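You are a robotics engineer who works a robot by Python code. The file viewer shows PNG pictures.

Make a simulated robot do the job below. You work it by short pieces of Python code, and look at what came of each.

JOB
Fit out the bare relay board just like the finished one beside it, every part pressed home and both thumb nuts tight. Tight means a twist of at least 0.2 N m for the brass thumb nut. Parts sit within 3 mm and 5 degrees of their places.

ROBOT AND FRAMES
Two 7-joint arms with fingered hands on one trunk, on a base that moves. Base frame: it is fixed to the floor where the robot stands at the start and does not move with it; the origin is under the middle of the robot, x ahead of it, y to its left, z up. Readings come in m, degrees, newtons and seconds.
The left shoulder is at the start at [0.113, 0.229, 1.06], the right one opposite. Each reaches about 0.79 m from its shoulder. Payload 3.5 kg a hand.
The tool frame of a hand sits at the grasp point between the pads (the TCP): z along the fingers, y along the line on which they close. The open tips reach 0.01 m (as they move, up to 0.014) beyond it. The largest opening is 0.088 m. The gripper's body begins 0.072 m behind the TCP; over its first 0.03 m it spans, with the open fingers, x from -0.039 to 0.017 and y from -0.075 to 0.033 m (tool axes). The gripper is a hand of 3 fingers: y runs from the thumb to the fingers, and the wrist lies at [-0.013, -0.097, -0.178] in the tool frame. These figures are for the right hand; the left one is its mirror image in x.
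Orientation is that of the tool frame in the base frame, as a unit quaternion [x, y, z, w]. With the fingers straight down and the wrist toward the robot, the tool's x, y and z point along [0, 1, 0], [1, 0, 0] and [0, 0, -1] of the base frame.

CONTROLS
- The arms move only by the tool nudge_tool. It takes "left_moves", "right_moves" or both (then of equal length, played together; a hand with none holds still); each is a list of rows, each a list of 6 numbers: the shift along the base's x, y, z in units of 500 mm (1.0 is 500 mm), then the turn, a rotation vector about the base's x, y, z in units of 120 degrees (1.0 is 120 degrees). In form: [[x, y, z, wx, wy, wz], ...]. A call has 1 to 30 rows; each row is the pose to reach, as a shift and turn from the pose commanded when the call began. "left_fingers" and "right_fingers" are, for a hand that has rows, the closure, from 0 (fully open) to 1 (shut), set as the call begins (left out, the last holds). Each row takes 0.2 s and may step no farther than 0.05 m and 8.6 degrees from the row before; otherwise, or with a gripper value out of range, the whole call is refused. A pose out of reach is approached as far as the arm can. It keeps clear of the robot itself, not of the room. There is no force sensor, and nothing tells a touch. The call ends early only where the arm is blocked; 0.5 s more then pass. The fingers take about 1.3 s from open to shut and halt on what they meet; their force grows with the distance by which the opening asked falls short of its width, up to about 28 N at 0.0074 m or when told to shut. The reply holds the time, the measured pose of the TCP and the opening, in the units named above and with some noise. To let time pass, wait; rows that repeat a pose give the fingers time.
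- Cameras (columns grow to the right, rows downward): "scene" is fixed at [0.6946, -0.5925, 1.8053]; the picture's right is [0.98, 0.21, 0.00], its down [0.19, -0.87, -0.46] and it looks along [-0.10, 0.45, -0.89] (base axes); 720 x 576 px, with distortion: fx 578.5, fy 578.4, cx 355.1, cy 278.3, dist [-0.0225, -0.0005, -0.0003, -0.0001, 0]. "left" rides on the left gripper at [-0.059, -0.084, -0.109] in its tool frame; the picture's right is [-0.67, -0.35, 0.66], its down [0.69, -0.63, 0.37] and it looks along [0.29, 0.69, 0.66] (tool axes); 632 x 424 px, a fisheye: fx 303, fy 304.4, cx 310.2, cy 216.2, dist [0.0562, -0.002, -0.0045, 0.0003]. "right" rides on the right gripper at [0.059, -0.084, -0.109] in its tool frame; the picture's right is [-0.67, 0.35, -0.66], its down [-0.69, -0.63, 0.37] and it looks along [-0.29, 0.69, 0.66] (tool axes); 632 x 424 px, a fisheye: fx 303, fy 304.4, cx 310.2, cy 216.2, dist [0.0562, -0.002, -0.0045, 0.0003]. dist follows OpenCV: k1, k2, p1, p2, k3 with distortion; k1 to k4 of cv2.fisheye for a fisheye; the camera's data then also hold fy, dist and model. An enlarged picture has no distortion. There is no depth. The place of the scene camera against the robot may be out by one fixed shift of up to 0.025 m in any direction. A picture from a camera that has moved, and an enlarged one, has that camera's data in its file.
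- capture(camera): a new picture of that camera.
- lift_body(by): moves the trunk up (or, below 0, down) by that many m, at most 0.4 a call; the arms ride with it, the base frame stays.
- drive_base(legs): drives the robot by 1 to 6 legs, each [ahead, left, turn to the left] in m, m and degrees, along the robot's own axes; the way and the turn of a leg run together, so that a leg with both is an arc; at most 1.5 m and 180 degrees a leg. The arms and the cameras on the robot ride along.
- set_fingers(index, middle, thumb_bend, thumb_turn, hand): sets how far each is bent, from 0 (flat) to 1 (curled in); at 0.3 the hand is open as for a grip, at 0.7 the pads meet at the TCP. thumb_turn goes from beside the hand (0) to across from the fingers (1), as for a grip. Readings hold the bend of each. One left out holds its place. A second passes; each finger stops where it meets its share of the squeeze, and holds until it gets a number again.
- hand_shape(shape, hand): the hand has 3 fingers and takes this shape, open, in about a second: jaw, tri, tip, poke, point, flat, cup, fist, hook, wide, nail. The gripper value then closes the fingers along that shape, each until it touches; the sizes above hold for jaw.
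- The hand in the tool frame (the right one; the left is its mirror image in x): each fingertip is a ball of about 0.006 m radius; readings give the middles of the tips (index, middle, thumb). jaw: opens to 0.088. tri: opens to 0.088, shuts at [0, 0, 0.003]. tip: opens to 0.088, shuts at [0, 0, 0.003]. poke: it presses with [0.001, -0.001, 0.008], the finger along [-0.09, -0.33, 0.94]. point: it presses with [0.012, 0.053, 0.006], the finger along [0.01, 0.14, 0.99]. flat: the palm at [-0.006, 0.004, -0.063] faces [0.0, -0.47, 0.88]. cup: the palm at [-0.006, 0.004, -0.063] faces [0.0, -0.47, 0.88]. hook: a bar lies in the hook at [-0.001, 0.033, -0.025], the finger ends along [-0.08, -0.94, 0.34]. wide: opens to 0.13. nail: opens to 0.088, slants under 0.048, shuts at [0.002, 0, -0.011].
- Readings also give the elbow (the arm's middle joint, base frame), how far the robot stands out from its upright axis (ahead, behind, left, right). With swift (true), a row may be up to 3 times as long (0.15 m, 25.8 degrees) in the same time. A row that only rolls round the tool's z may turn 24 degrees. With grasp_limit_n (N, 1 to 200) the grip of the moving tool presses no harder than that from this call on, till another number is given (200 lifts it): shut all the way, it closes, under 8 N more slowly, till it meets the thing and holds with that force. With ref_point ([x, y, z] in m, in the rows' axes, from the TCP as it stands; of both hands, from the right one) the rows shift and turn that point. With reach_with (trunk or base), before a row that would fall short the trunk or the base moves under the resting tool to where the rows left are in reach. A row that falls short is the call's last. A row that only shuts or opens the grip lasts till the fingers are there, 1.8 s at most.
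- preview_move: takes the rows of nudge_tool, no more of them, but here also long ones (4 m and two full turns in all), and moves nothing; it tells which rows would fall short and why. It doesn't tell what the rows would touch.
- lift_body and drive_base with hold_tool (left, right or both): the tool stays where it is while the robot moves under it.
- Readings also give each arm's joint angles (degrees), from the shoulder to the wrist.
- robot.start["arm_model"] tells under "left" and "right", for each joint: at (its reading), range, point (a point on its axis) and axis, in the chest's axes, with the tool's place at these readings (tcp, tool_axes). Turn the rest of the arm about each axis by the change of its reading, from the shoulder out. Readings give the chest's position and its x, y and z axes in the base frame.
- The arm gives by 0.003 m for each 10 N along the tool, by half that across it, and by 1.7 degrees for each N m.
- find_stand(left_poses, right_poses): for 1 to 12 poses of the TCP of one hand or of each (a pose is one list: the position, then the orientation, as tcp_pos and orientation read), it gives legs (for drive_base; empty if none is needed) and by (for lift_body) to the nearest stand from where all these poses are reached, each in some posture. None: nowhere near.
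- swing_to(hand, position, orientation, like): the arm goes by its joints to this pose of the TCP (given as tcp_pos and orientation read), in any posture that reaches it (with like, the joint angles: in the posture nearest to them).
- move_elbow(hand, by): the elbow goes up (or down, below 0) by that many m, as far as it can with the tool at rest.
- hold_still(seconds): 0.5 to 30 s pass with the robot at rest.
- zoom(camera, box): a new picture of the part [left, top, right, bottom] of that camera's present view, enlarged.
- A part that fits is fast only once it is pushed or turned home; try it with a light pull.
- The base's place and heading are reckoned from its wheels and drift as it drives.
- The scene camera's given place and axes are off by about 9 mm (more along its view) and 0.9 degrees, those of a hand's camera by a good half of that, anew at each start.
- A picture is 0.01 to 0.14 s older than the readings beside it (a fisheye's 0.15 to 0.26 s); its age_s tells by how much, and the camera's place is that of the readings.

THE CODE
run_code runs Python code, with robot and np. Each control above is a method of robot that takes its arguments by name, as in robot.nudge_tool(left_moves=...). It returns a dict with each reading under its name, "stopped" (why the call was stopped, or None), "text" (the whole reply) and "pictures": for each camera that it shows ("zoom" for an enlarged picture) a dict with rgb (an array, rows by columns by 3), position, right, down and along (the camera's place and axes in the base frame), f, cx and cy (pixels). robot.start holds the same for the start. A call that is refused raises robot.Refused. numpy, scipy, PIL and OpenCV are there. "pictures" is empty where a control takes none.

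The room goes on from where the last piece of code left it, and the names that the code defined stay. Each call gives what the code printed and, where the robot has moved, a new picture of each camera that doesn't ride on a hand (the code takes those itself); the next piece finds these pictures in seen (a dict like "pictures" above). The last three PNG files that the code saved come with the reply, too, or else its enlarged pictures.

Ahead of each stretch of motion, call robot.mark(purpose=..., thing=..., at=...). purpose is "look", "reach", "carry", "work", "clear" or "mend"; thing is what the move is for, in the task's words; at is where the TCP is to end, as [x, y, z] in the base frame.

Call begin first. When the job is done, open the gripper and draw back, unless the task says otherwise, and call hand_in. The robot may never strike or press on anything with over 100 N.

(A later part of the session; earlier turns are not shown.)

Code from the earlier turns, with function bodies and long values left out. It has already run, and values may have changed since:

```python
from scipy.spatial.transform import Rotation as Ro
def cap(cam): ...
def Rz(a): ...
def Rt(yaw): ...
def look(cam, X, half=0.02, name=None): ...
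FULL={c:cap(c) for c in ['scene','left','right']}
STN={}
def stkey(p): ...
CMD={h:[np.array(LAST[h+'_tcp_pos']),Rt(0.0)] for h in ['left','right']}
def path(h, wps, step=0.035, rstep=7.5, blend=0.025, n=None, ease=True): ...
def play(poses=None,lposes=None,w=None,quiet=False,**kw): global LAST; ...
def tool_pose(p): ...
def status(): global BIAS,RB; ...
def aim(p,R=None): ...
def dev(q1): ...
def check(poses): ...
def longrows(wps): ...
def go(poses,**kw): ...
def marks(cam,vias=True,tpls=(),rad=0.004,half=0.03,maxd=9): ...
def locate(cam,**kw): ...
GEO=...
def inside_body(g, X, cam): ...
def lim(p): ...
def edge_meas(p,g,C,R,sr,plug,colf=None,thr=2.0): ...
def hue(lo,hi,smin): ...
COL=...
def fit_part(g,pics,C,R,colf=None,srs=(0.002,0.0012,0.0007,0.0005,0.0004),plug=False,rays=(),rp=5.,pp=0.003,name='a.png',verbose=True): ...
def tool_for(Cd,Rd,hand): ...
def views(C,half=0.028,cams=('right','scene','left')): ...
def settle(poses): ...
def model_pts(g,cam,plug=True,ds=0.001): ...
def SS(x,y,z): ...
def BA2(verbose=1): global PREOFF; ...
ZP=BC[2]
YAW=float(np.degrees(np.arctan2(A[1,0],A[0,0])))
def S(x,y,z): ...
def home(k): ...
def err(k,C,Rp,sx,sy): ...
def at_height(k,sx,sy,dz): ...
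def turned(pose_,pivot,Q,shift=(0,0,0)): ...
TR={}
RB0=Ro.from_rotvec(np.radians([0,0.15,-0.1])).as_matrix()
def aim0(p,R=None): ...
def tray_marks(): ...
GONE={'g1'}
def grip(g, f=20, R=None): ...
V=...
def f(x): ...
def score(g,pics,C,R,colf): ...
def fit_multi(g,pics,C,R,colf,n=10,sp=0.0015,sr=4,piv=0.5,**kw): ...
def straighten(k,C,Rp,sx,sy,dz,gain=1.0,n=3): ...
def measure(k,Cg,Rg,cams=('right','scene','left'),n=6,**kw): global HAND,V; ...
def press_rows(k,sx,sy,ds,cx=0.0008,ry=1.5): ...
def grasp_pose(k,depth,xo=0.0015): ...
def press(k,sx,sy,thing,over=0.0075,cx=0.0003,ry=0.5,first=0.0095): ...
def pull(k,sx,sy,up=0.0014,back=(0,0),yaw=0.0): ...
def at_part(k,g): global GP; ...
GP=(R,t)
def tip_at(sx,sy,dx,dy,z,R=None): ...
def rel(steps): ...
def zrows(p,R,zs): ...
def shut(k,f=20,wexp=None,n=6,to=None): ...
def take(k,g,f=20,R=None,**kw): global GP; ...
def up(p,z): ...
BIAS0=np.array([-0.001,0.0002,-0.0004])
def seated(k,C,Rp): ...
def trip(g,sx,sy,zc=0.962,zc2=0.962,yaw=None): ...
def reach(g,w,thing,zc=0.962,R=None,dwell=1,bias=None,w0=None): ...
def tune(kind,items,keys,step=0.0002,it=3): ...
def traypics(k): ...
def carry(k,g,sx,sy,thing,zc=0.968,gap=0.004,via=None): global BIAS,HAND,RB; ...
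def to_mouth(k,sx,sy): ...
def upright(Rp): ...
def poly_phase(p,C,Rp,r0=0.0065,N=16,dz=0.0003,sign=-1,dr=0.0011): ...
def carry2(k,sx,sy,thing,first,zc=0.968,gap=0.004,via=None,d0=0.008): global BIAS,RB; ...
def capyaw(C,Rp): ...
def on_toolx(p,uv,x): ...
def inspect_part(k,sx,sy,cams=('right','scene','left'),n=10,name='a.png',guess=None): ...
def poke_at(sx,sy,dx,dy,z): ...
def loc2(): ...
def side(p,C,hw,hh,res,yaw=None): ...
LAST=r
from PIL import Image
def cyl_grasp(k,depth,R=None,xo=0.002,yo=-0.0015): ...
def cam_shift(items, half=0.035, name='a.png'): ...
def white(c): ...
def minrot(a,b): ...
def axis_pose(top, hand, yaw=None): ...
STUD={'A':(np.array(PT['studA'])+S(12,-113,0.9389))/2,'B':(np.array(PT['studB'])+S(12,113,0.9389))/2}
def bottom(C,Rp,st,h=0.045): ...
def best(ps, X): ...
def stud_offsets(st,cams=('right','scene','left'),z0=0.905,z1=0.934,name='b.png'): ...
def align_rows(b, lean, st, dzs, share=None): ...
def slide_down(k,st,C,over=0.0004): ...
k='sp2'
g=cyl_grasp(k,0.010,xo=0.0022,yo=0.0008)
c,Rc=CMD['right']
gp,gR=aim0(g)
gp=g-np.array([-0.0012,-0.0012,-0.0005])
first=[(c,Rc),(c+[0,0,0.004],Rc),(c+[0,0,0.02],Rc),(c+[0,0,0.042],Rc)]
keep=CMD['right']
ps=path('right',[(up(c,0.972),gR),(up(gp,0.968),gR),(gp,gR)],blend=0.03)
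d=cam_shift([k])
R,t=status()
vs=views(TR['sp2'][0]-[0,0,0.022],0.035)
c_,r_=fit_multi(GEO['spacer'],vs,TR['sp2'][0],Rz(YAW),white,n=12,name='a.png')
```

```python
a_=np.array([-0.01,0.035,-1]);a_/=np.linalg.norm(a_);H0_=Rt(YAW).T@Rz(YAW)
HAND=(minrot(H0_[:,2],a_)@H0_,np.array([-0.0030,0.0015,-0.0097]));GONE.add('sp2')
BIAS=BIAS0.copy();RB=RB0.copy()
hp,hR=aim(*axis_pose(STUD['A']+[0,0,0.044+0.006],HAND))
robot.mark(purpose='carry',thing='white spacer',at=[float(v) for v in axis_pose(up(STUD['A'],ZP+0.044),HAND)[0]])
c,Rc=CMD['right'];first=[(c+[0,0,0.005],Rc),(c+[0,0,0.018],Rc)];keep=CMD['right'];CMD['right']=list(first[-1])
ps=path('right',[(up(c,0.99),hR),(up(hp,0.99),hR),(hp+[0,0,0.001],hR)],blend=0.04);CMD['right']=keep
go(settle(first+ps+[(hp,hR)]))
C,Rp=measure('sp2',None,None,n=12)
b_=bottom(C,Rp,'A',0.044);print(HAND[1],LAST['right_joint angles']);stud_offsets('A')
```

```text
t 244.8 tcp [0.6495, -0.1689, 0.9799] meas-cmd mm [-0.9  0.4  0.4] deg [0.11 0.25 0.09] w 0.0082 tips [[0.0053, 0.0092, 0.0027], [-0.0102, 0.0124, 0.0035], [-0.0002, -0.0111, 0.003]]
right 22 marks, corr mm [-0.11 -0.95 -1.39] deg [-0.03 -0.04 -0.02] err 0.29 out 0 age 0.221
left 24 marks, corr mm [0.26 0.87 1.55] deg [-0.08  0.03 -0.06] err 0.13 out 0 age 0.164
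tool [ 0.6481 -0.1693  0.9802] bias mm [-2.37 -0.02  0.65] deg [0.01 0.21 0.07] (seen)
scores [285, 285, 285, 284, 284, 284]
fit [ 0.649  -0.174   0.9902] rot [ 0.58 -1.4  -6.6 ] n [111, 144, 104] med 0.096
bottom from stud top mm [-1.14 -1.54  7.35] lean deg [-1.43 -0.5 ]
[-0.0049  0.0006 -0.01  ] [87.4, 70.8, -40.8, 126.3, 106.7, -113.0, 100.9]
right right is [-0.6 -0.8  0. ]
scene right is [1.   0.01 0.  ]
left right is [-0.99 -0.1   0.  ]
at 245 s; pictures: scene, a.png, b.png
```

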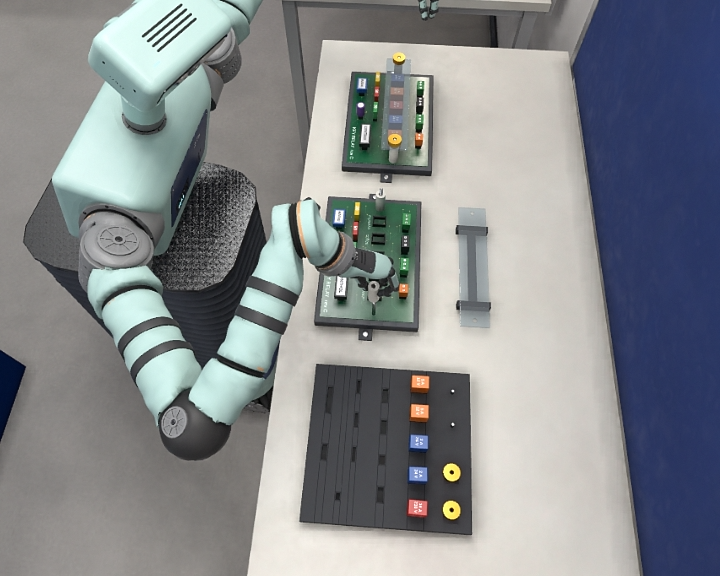

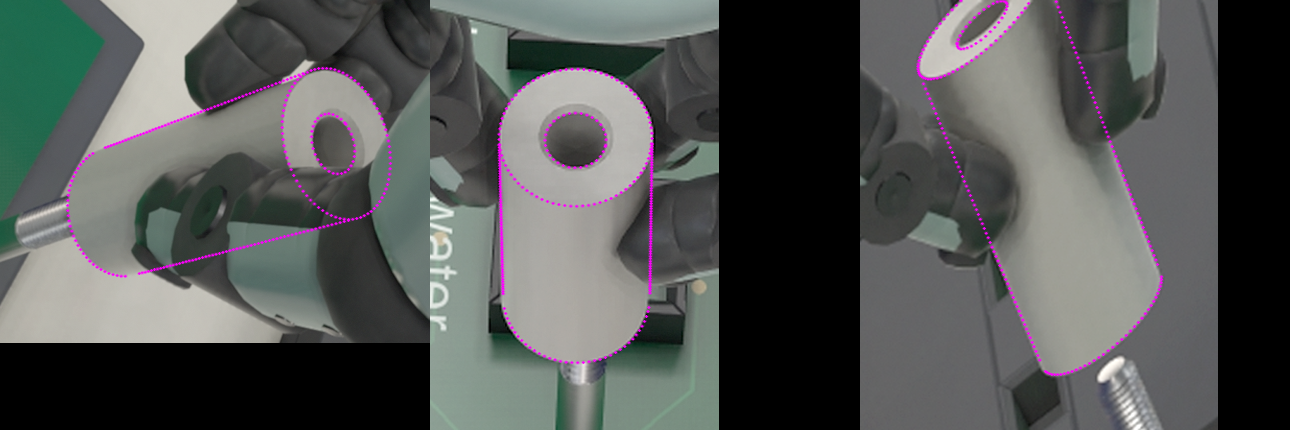

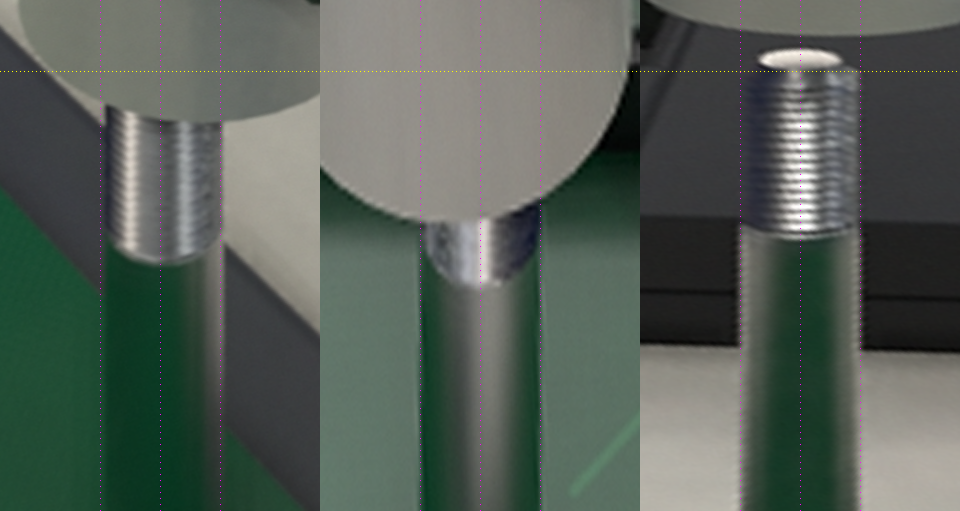

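```python
go(settle(align_rows(b_,(-1.4,-0.5),'A',[0.0055,0.003,-0.001,-0.005])))
C,Rp=measure('sp2',None,None,n=8,sr=1.5,sp=0.0007);b_=bottom(C,Rp,'A',0.044);print(HAND[1])
```

```text
t 246.1 tcp [0.6513, -0.1671, 0.9673] meas-cmd mm [-0.8  0.1  0.2] deg [-0.   -0.23  0.24] w 0.0078 tips [[0.0049, 0.0074, 0.0023], [-0.0089, 0.0119, 0.0038], [0.0002, -0.0104, 0.003]]
right 22 marks, corr mm [-0.83  0.09 -0.18] deg [-0.04  0.03 -0.07] err 0.2 out 0 age 0.219
left 24 marks, corr mm [0.27 0.98 1.39] deg [-0.09  0.02 -0.05] err 0.13 out 0 age 0.195
tool [ 0.6503 -0.167   0.9672] bias mm [-1.85  0.21  0.07] deg [-0.01 -0.16  0.09] (seen)
scores [333, 333, 332, 332, 332, 330]
fit [ 0.6521 -0.1725  0.977 ] rot [ 1.27  0.77 -7.68] n [113, 142, 130] med 0.059
bottom from stud top mm [ 0.56  0.14 -5.84] lean deg [ 0.68 -1.32]
[-0.0059  0.0013 -0.0097]
at 246 s; pictures: scene, a.png
```

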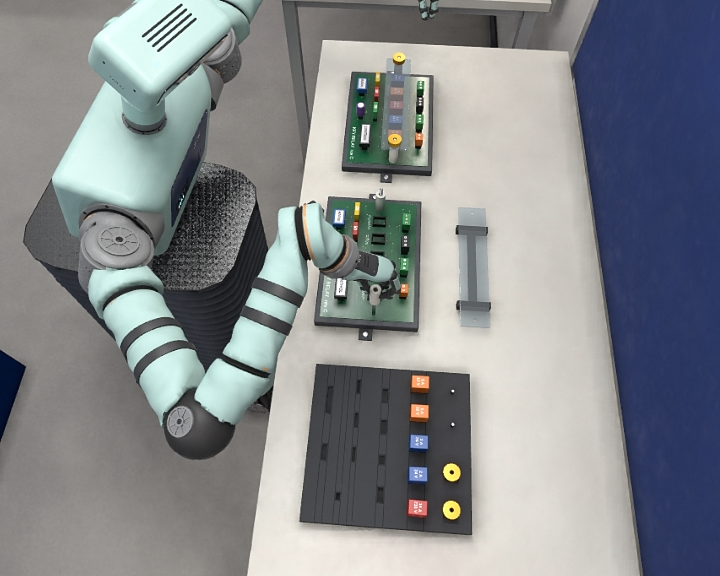

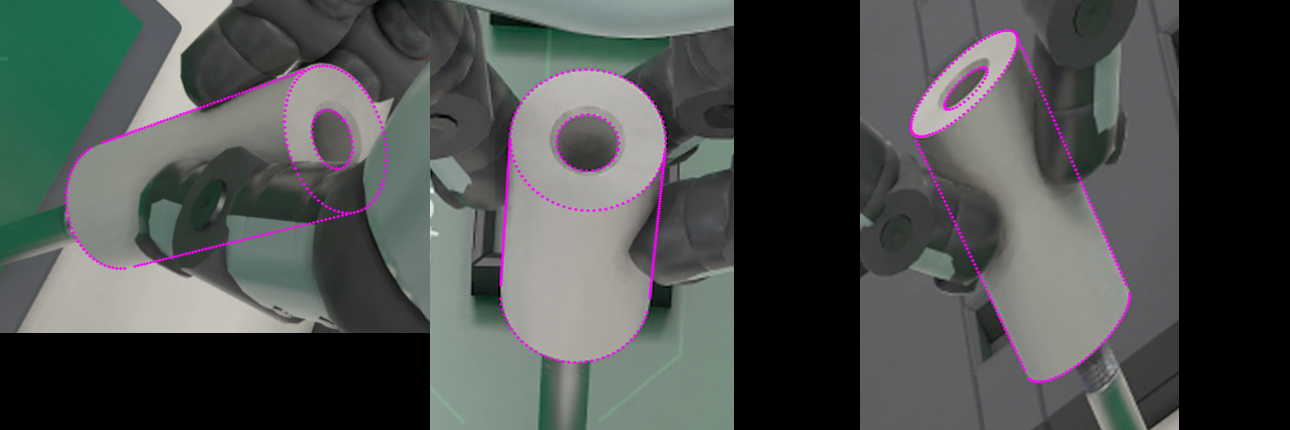

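```python
C,Rp=slide_down('sp2','A',C)
for k in('ro1','ro2','rb1','rb2','rr'): print(k,TR[k][0],np.round(np.degrees(Ro.from_matrix(Rz(-YAW)@TR[k][1]).as_rotvec()),2))
```

```text
t 248.0 tcp [0.6502, -0.1673, 0.9123] meas-cmd mm [-0.9 -0.7  0.7] deg [-0.09 -0.15  0.24] w 0.0087 tips [[0.0049, 0.0074, 0.0023], [-0.0089, 0.0119, 0.0038], [-0.0005, -0.0099, 0.0013]]
right 20 marks, corr mm [-0.6   0.04 -0.88] deg [ 0.05 -0.04 -0.06] err 0.22 out 0 age 0.215
left 24 marks, corr mm [-0.16  0.98  1.76] deg [-0.07 -0.04 -0.06] err 0.14 out 0 age 0.191
tool [ 0.6495 -0.1673  0.9116] bias mm [-1.66 -0.73  0.01] deg [-0.02 -0.17  0.12] (seen)
scores [242, 241, 241, 240, 235, 234]
fit [ 0.6511 -0.1722  0.9225] rot [ 0.95  0.46 -0.8 ] n [90, 134, 71] med 0.068
bottom from stud top mm [ -0.21   0.35 -60.4 ] lean deg [ 0.46 -0.95]
top above home 0.553353762540329 [-0.0052  0.0012 -0.0107]
ro1 [ 0.7494 -0.287   0.9029] [ 0.96 -1.11  1.6 ]
ro2 [ 0.7555 -0.3345  0.9029] [-0.35 -0.95  1.14]
rb1 [ 0.7612 -0.3821  0.9033] [-0.26 -0.9   0.5 ]
rb2 [ 0.7678 -0.43    0.903 ] [-0.43 -0.98  0.47]
rr [ 0.7741 -0.4774  0.9031] [-0.97 -0.14 -1.18]
at 248 s; pictures: scene, a.png
```

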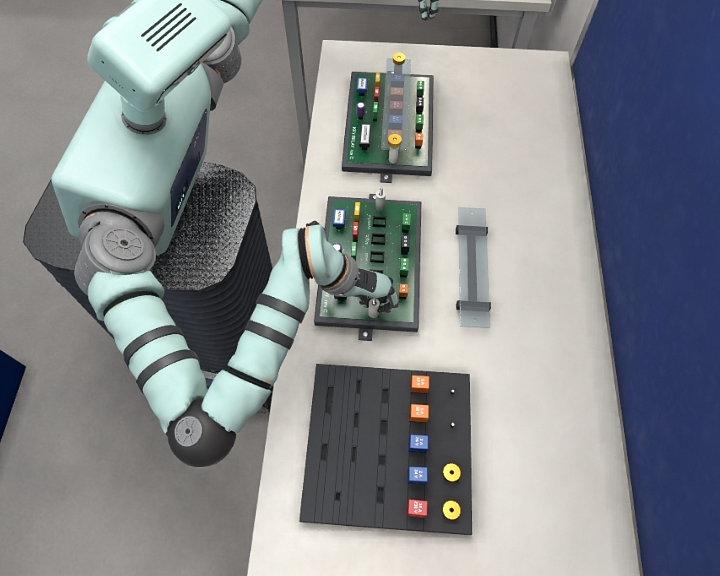

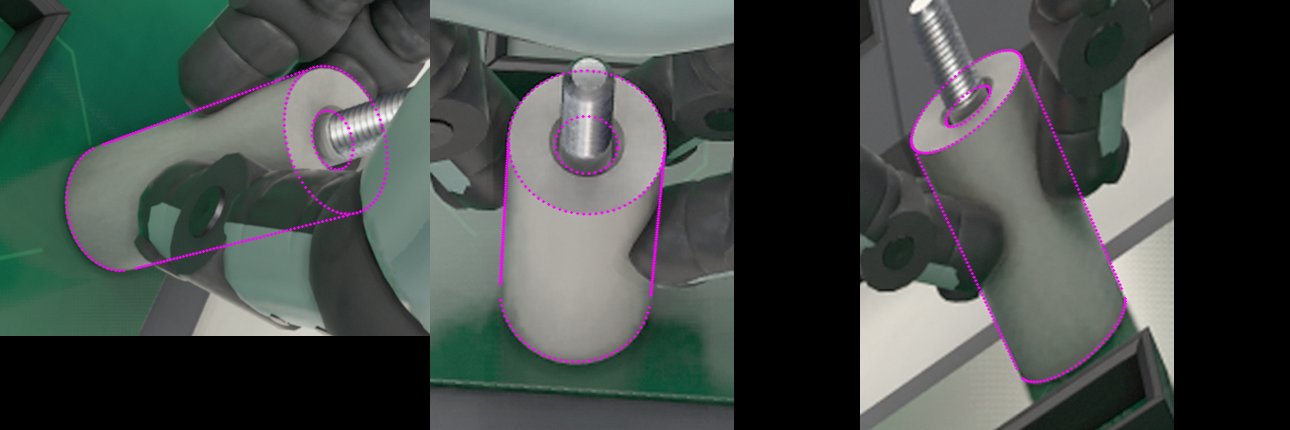

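```python
FULL['scene']=cap('scene')
a=look('scene',TR['rb1'][0],0.125);b=look('scene',[0.612,0.285,0.915],0.125)
Image.fromarray(np.hstack([a['rgb'],b['rgb']]).astype(np.uint8)).save('a.png')
l=look('left',[0.612,0.29,0.915],0.11,'b')
items=[(views(TR[k][0]-[0,0,0.014],0.03,('scene','left')),TR[k][0],COL[k]) for k in('ro1','ro2','rb1','rr')]
G=tune('relay',items,['w','l','h','bev'],it=2)
```

```text
Traceback (most recent call last):
  File "code155", line 5, in <module>
    items=[(views(TR[k][0]-[0,0,0.014],0.03,('scene','left')),TR[k][0],COL[k]) for k in('ro1','ro2','rb1','rr')]
            ~~~~~^^^^^^^^^^^^^^^^^^^^^^^^^^^^^^^^^^^^^^^^^^^^
  File "code44", line 14, in views
    return [look(c,C,half if c=='right' else half*1.3) for c in cams]
            ~~~~^^^^^^^^^^^^^^^^^^^^^^^^^^^^^^^^^^^^^^
  File "code15", line 7, in look
    p=zoom(cam,b)
  File "code10", line 39, in zoom
    p=robot.zoom(camera=cam,box=[float(b) for b in box])['pictures']['zoom'];p['cam']=cam;return p
      ~~~~~~~~~~^^^^^^^^^^^^^^^^^^^^^^^^^^^^^^^^^^^^^^^^
Refused: -4.131324831174425 is not a number from 0 to 424
at 248 s; pictures: a.png, b.png
```

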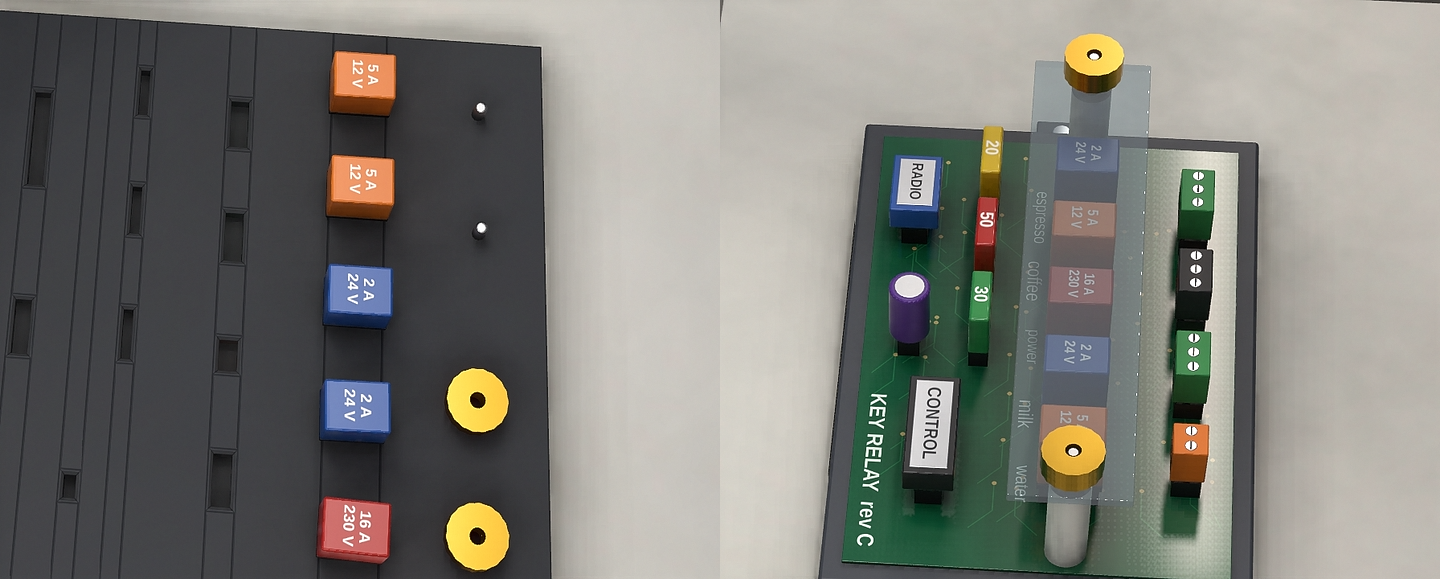

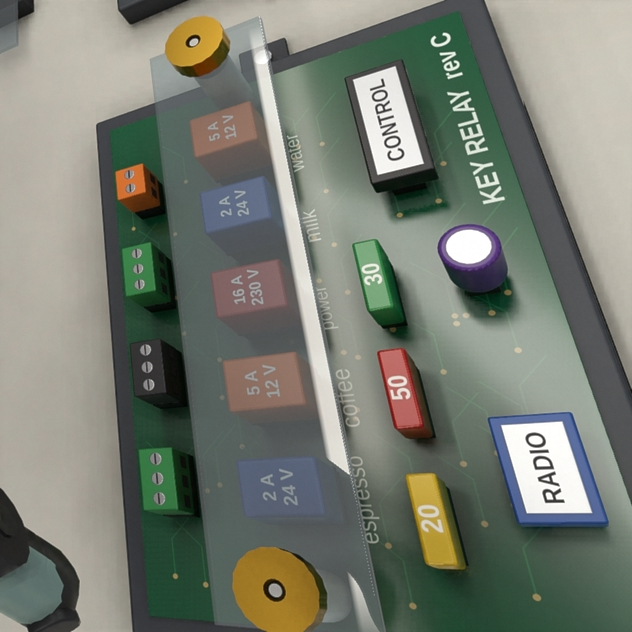

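```python
items=[(views(TR[k][0]-[0,0,0.014],0.03,('scene','left') if k in('ro1','ro2') else ('scene',)),TR[k][0],COL[k]) for k in('ro1','ro2','rb1','rr')]
G=tune('relay',items,['w','l','h','bev'],it=2)
for (pics,C_,colf),k,nm in zip(items,('ro1','ro2','rb1','rr'),('a.png','b.png',None,None)):
    c2,r2=fit_part(G,pics,C_,Rz(YAW),colf,name=nm,rp=2)
```

```text
886.1552776075807
940.7043672914622 {'w': 28.2, 'l': 21.0, 'h': 26.1, 'bev': 0.6}
fit [ 0.7496 -0.2866  0.9026] rot [-1.32 -0.02 -0.04] n [197, 206] med 0.033
fit [ 0.7557 -0.3342  0.9025] rot [-1.23 -0.08 -0.05] n [200, 175] med 0.054
fit [ 0.762  -0.3817  0.9007] rot [-1.09  0.12  0.25] n [137] med 0.031
fit [ 0.7749 -0.4768  0.8988] rot [-1.06  0.46 -1.62] n [134] med 0.034
at 248 s; pictures: a.png, b.png
```

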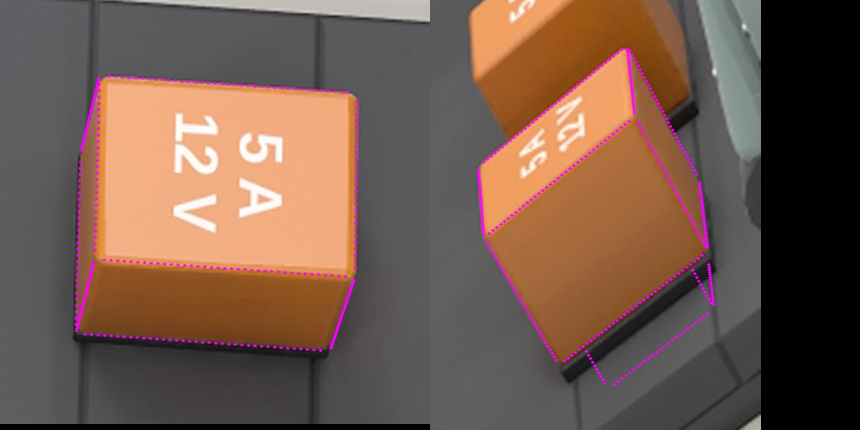

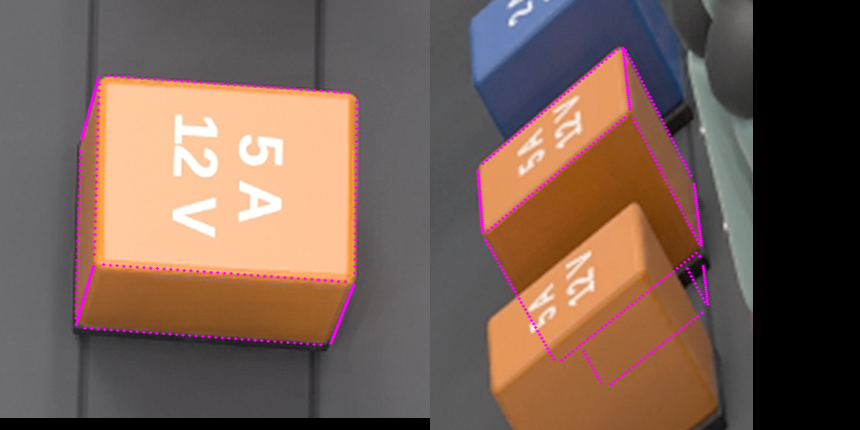

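```python
GEO['relay'].update(w=0.0282,h=0.0268,ph=0.0112)
for k in('ro1','ro2','rb1','rb2','rr'): TR[k]=(up(TR[k][0],0.9029),Rz(YAW))
TR['ro1']=(np.array([0.7496,-0.2869,0.9029]),Rz(YAW));TR['ro2']=(np.array([0.7557,-0.3345,0.9029]),Rz(YAW))
TRAYB=np.array([-0.0008,-0.0016,-0.0003])
def reach2(g,w,thing,zc=0.968,rise=(0,0.004,0.02,0.042),w0=None,bias=None):
    c,Rc=CMD['right'];gp,gR=aim0(g);gp=g-(TRAYB if bias is None else bias)
    robot.mark(purpose='reach',thing=thing,at=[float(v) for v in g])
    first=[(c+[0,0,z],Rc) for z in rise];keep=CMD['right'];CMD['right']=list(first[-1])
    ps=path('right',[(up(c,zc),gR),(up(gp,zc),gR),(gp,gR)],blend=0.03);CMD['right']=keep
    if w0 is None: return go(settle(first+ps),w=w)
    t=check(settle(first+ps))
    if 'every row' not in t: raise RuntimeError(t)
    play(first,w=w0,quiet=True);return go(settle(ps),w=w)
def at_part2(k,g):
    global GP
    FULL['right']=cap('right');d=cam_shift([k],name='b.png');STN[stkey(FULL['right'])]=np.r_[d,0,0,0]
    R,t=status();GP=(R,t);print('tool - goal, board axes mm',np.round(Rz(-YAW)@(t-g)*1000,2))
k='ro1';g=grasp_pose(k,0.006);print(trip(g,12,-78,0.968,0.98))
reach2(g,0.038,'orange relay');at_part(k,g)
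```

```text
every row is in reach
t 252.3 tcp [0.7523, -0.2839, 0.8971] meas-cmd mm [ 0.6 -0.3 -0.1] deg [ 0.01 -0.01 -0.07] w 0.0368 tips [[0.0051, 0.025, 0.0031], [-0.0088, 0.0252, 0.0029], [0.0002, -0.0261, 0.0024]]
right 4 marks, corr mm [ 0.42 -0.8  -0.23] deg [ 0.  -0.  -0.2] err 1.47 out 0 age 0.222
tool [ 0.7507 -0.285   0.8971] bias mm [-0.98 -1.34 -0.08] deg [ 0.04  0.1  -0.33] (seen)
tool - goal, board axes mm [-0.15  0.29  0.22]
at 252 s; pictures: scene, a.png
```

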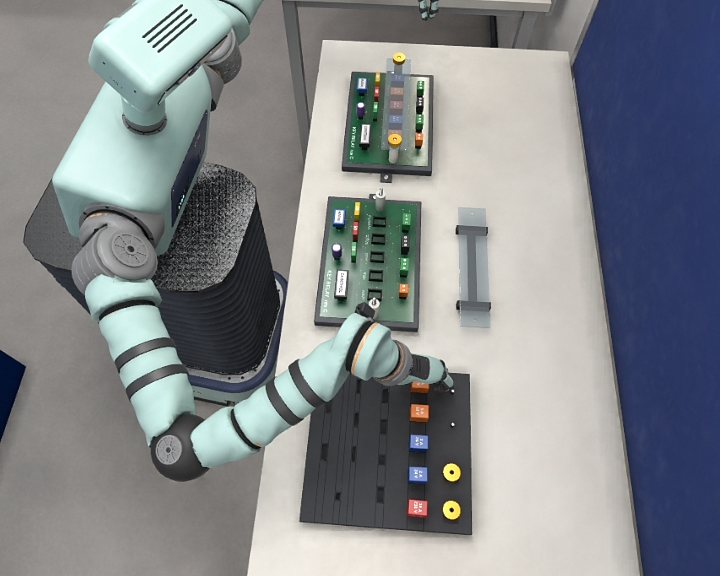

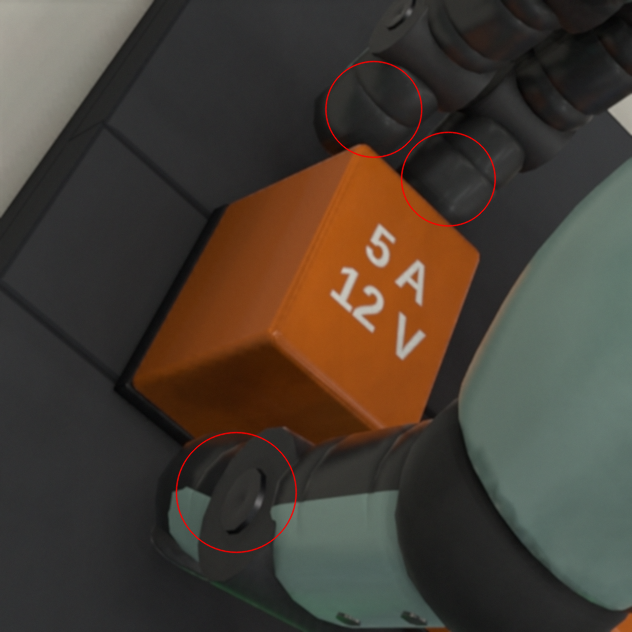

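```python
take(k,g,20,n=6)
C,Rp=carry(k,g,12,-78,'orange relay',zc=0.981)
```

```text
t 253.9 tcp [0.751, -0.284, 0.8967] meas-cmd mm [-0.9 -0.1 -0.3] deg [0.04 0.1  0.18] w 0.0223 tips [[0.0041, 0.0175, 0.0033], [-0.0096, 0.0176, 0.0035], [-0.0001, -0.0182, 0.0021]]
t 257.2 tcp [0.6492, -0.1346, 0.9226] meas-cmd mm [ 0.4  1.1 -0.7] deg [ 0.08  0.24 -0.16] w 0.0217 tips [[0.0043, 0.0179, 0.003], [-0.0096, 0.0176, 0.0035], [-0.0001, -0.0182, 0.0021]]
right 22 marks, corr mm [-1.32 -0.34 -1.45] deg [0.01 0.   0.02] err 0.24 out 0 age 0.212
left 24 marks, corr mm [-0.17  1.13  1.45] deg [-0.08 -0.02 -0.04] err 0.15 out 0 age 0.189
tool [ 0.6478 -0.1359  0.9226] bias mm [-0.95 -0.21 -0.75] deg [ 0.02  0.18 -0.08] (seen)
scores [329, 329, 329, 329, 328, 328]
fit [ 0.6475 -0.1376  0.9294] rot [-1.34  0.04  0.95] n [148, 145, 165] med 0.105
plug tip from socket mouth mm [ 0.98 -1.42  4.51]  top above home 12.5  top xy [ 1.   -0.53]
in hand [-0.0016 -0.0005 -0.0069] [83.1, 63.0, -46.1, 126.9, 97.7, -113.0, 106.1]
at 257 s; pictures: scene, a.png
```

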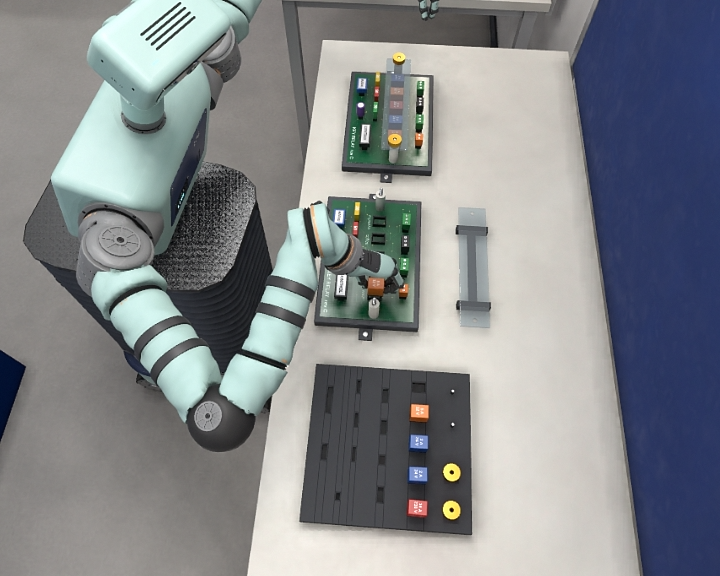

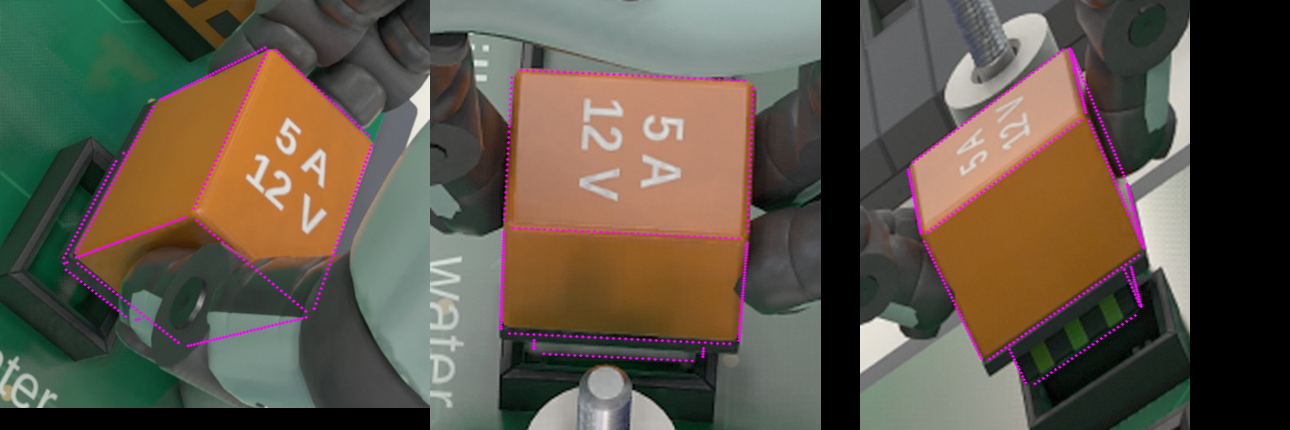

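```python
def tune2(kind,pics,C_,R_,colf,keys,step=0.0002):
    G=dict(GEO[kind]);G.setdefault('bev',0.0006)
    def tot(G):
        c2,r2=fit_part(G,pics,C_,R_,colf,srs=(0.0008,0.0005),name=None,verbose=False,rp=10);return score(G,pics,c2,r2,colf),c2,r2
    b=tot(G);print(b[0])
    for it in range(2):
        for kk in keys:
            for sg in(1,-1):
                while True:
                    H=dict(G);H[kk]+=sg*step*(2 if kk=='bev' else 1);s=tot(H)
                    if s[0]>b[0]+0.5: b=s;G=H
                    else: break
    print(b[0],{kk:round(G[kk]*1000,2) for kk in keys});return G,b[1],b[2]
G,c2,r2=tune2('relay',V,C,Rp,COL[k],['h','w','l','bev'])
print(c2,np.degrees(Ro.from_matrix(Rz(-YAW)@r2).as_rotvec()))
c2,r2=fit_part(G,V,c2,r2,COL[k],srs=(0.0005,),rp=10)
```

```text
329.16677480109456
356.4447496455706 {'h': 26.0, 'w': 28.2, 'l': 21.0, 'bev': 0.6}
[ 0.6476 -0.1375  0.9294] [-1.3099  0.0656  0.8794]
fit [ 0.6476 -0.1375  0.9294] rot [-1.31  0.06  0.88] n [149, 160, 168] med 0.091
at 257 s; pictures: a.png
```

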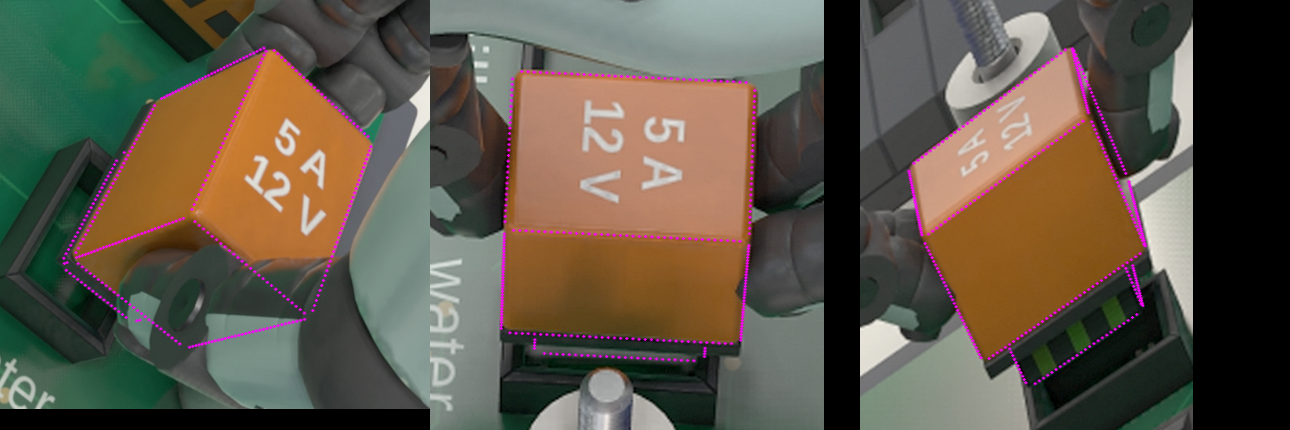

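```python
GEO['relay'].update(h=0.026,ph=0.012)
def debias(C,Rp,ax=0.7):
    global HAND
    R,t=tool_pose(FULL['right']);Q=Rz(YAW)@Ro.from_rotvec(np.radians([ax,0,0])).as_matrix()@Rz(-YAW);m=C+Rp@[0,0,-0.013]
    Rn=Q@Rp;Cn=m+Q@(C-m);HAND=(R.T@Rn,R.T@(Cn-t));return Cn,Rn
C,Rp=debias(c2,r2);err(k,C,Rp,12,-78)
C,Rp=press(k,12,-78,'orange relay',first=0.0105)
```

```text
plug tip from socket mouth mm [ 0.98 -1.06  4.43]  top above home 12.43  top xy [ 1.02 -0.66]
t 259.1 tcp [0.6489, -0.1351, 0.9086] meas-cmd mm [ 0.9 -0.   5.2] deg [-0.13 -0.42 -0.25] w 0.0226 tips [[0.0043, 0.0179, 0.003], [-0.0095, 0.0168, 0.003], [-0.0001, -0.0182, 0.0021]]
right 21 marks, corr mm [-1.42 -0.1  -0.61] deg [-0.04 -0.07 -0.04] err 0.28 out 0 age 0.208
left 24 marks, corr mm [-0.44  1.43  1.49] deg [0.   0.04 0.03] err 0.12 out 0 age 0.185
tool [ 0.6469 -0.1353  0.9085] bias mm [-1.01 -0.22  5.07] deg [-0.09 -0.41 -0.18] (seen)
scores [343, 343, 343, 343, 343, 343]
fit [ 0.6464 -0.1369  0.9166] rot [-1.49 -0.08 -0.88] n [147, 140, 149] med 0.074
plug tip from socket mouth mm [-0.05 -0.74 -8.35]  top above home -0.36  top xy [-0.1   0.25]
in hand [-0.0015 -0.0007 -0.0081]
at 259 s; pictures: scene, a.png
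```

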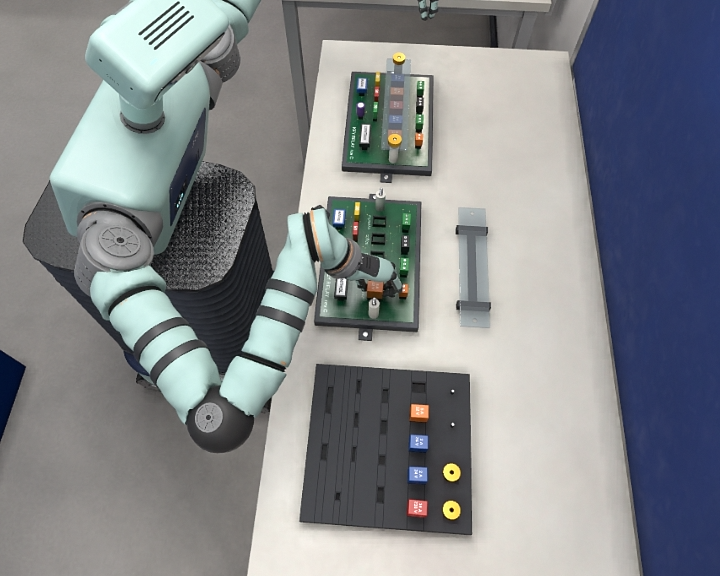

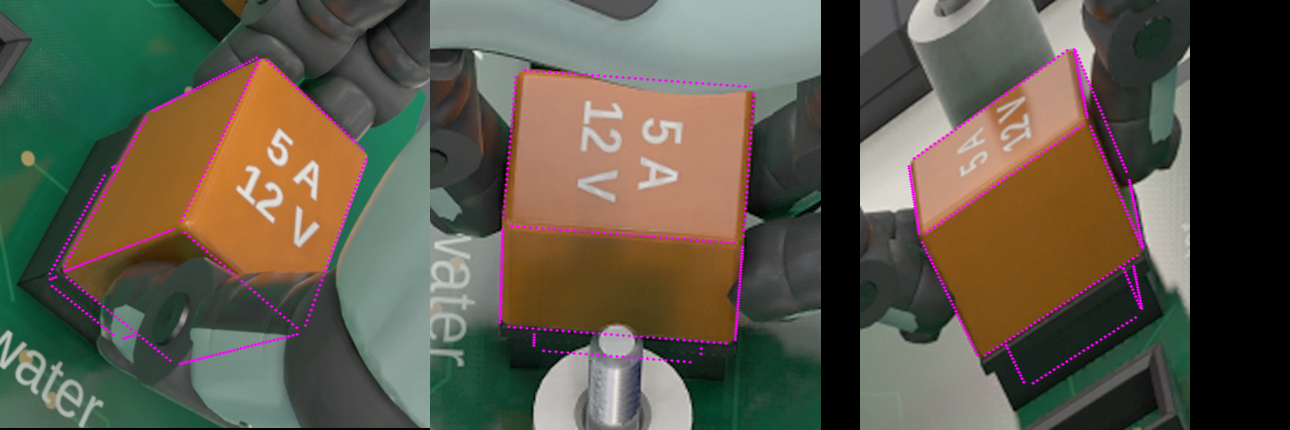

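```python
if pull(k,12,-78):
    k='rb1';g=grasp_pose(k,0.006);print(trip(g,12,-39,0.968,0.98))
    reach2(g,0.036,'blue relay',zc=0.968);at_part(k,g)
```

```text
t 260.0 tcp [0.6484, -0.1354, 0.9099] meas-cmd mm [ 0.4 -0.3 -0.9] deg [-0.07 -0.18 -0.25] w 0.0219 tips [[0.0043, 0.0179, 0.003], [-0.0095, 0.0168, 0.003], [-0.0001, -0.0182, 0.0021]]
right 21 marks, corr mm [-0.33 -0.07 -1.28] deg [-0.03  0.05  0.1 ] err 0.28 out 0 age 0.24
left 24 marks, corr mm [0.99 0.98 0.98] deg [ 0.02  0.06 -0.13] err 0.32 out 0 age 0.183
tool [ 0.6471 -0.1357  0.9096] bias mm [-0.88 -0.61 -1.14] deg [-0.13 -0.16 -0.15] (seen)
scores [338, 337, 337]
fit [ 0.6464 -0.1371  0.9165] rot [-1.47 -0.09 -0.99] n [146, 142, 149] med 0.075
plug tip from socket mouth mm [-0.   -0.87 -8.43]  top above home -0.44  top xy [-0.05  0.1 ]
HOLDS
every row is in reach
t 264.8 tcp [0.7642, -0.379, 0.8978] meas-cmd mm [ 0.9 -0.2  0.6] deg [ 0.    0.15 -0.23] w 0.035 tips [[0.0047, 0.0239, 0.0041], [-0.0091, 0.024, 0.0028], [0.0005, -0.0246, 0.0027]]
right 3 marks, corr mm [-0.69 -1.78 -1.43] deg [-0.02  0.01 -0.21] err 0.55 out 0 age 0.23
tool [ 0.7621 -0.3804  0.8966] bias mm [-1.21 -1.58 -0.6 ] deg [ 0.1   0.27 -0.41] (seen)
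tool - goal, board axes mm [-0.41  0.07 -0.3 ]
at 265 s; pictures: scene, b.png, a.png
```

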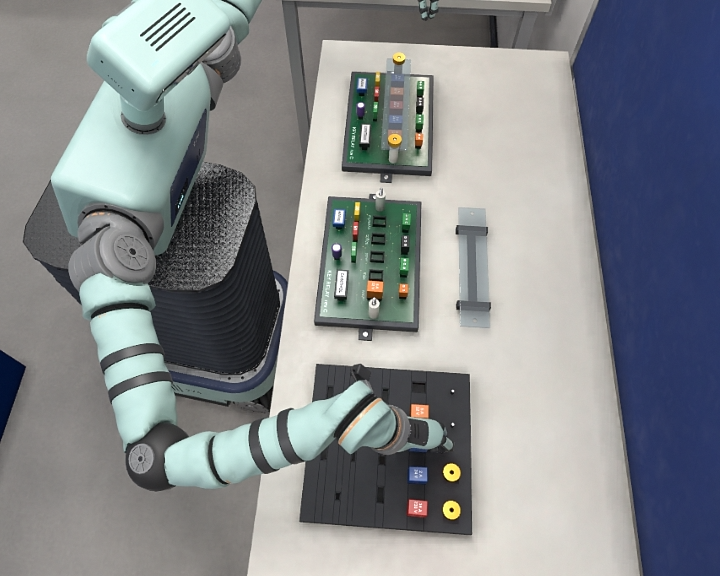

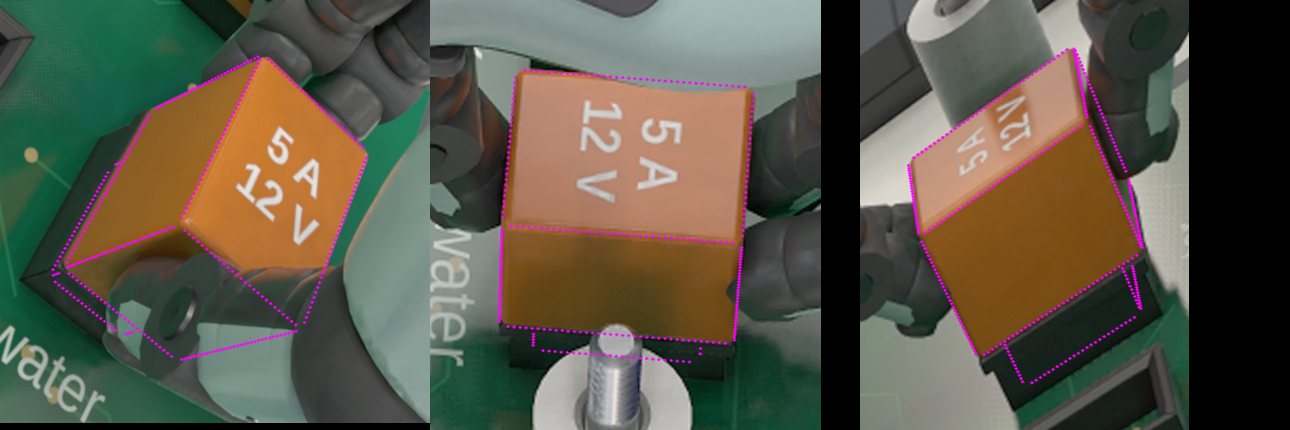

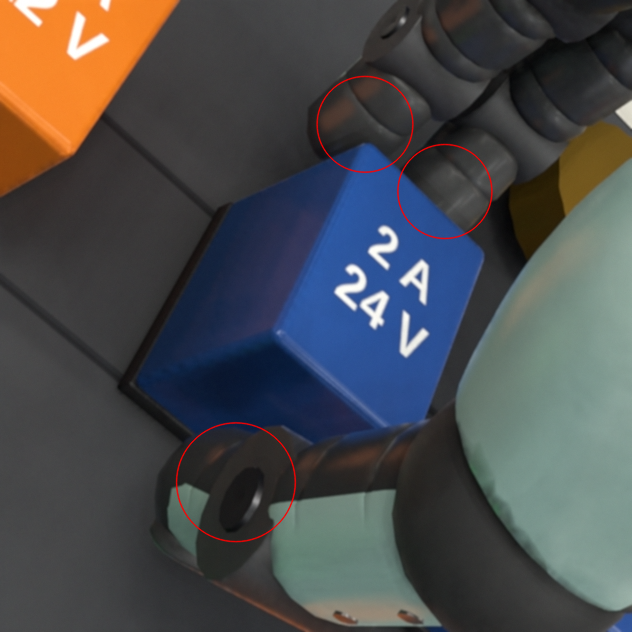

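```python
take(k,g,20,n=6)
C,Rp=carry(k,g,12,-39,'blue relay',zc=0.981)
C,Rp=debias(C,Rp,1.2);err(k,C,Rp,12,-39)
```

```text
t 266.3 tcp [0.7641, -0.3794, 0.8976] meas-cmd mm [ 0.4 -0.5  0.1] deg [ 0.2  -0.13 -0.05] w 0.0215 tips [[0.0051, 0.017, 0.0032], [-0.0087, 0.0159, 0.0031], [0.0003, -0.0177, 0.0017]]
t 270.6 tcp [0.6437, -0.0973, 0.9234] meas-cmd mm [-0.1 -0.4  0.1] deg [0.16 0.16 0.09] w 0.0211 tips [[0.0049, 0.0169, 0.0025], [-0.0087, 0.0159, 0.0031], [0.0003, -0.0177, 0.0017]]
right 20 marks, corr mm [-0.7   0.68 -1.49] deg [ 0.01 -0.05 -0.02] err 0.47 out 1 age 0.218
left 24 marks, corr mm [0.35 1.   1.69] deg [ 0.04  0.01 -0.12] err 0.19 out 0 age 0.194
tool [ 0.6424 -0.0969  0.9235] bias mm [-1.34 -0.03  0.15] deg [0.09 0.25 0.07] (seen)
scores [322, 322, 322, 322, 322, 322]
fit [ 0.6419 -0.0986  0.9302] rot [-0.04  0.7   0.2 ] n [140, 160, 115] med 0.066
plug tip from socket mouth mm [-0.05 -0.29  5.3 ]  top above home 13.3  top xy [ 0.41 -0.27]
in hand [-0.0016 -0.0007 -0.0067] [90.0, 57.8, -52.4, 125.9, 98.7, -115.4, 113.4]
plug tip from socket mouth mm [-0.05  0.23  5.3 ]  top above home 13.29  top xy [ 0.41 -0.54]
at 271 s; pictures: scene, a.png
```

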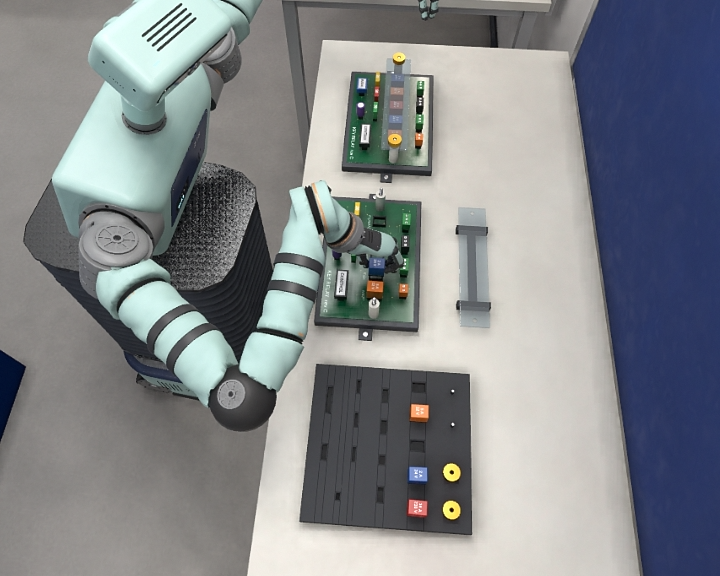

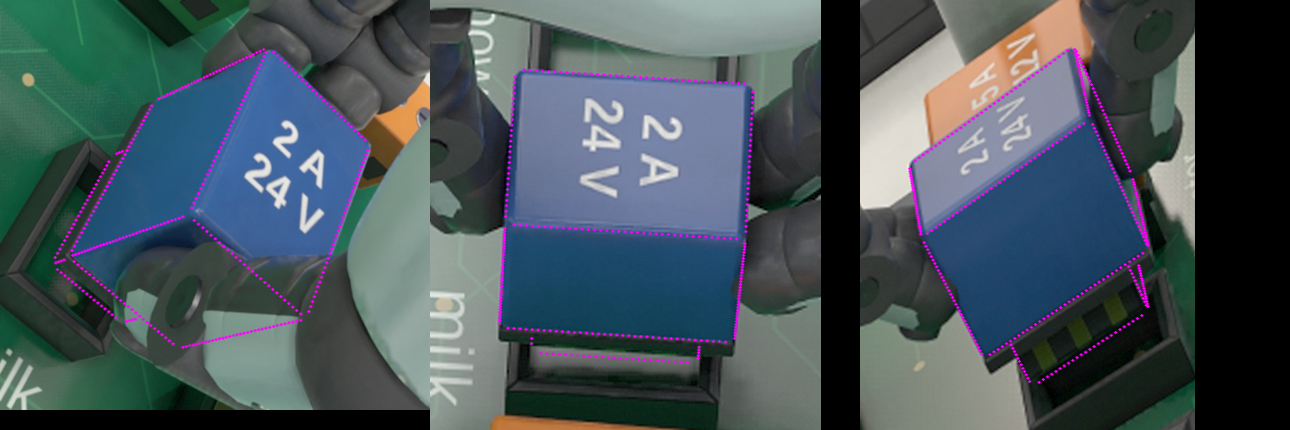

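```python
C,Rp=debias(C,Rp,-0.7)
C,Rp=press(k,12,-39,'blue relay',first=0.0105)
```

```text
t 272.5 tcp [0.6436, -0.0978, 0.907] meas-cmd mm [-0.1 -1.2  4.5] deg [ 0.07 -0.35 -0.03] w 0.0213 tips [[0.0049, 0.0169, 0.0025], [-0.0087, 0.0159, 0.0031], [0.0003, -0.0177, 0.0017]]
right 19 marks, corr mm [-0.27  0.87 -0.65] deg [-0.02  0.1   0.03] err 0.36 out 0 age 0.214
left 23 marks, corr mm [-0.68  0.15  1.66] deg [ 0.01 -0.04 -0.01] err 0.13 out 0 age 0.19
tool [ 0.642  -0.0967  0.9081] bias mm [-1.7  -0.06  5.63] deg [ 0.07 -0.22 -0.09] (seen)
scores [308, 308, 308, 306, 306, 306]
fit [ 0.6413 -0.0982  0.9164] rot [-0.81 -0.05  0.  ] n [148, 131, 113] med 0.075
plug tip from socket mouth mm [-0.08 -0.27 -8.53]  top above home -0.53  top xy [-0.11  0.26]
in hand [-0.0015 -0.0007 -0.0082]
at 273 s; pictures: scene, a.png
```

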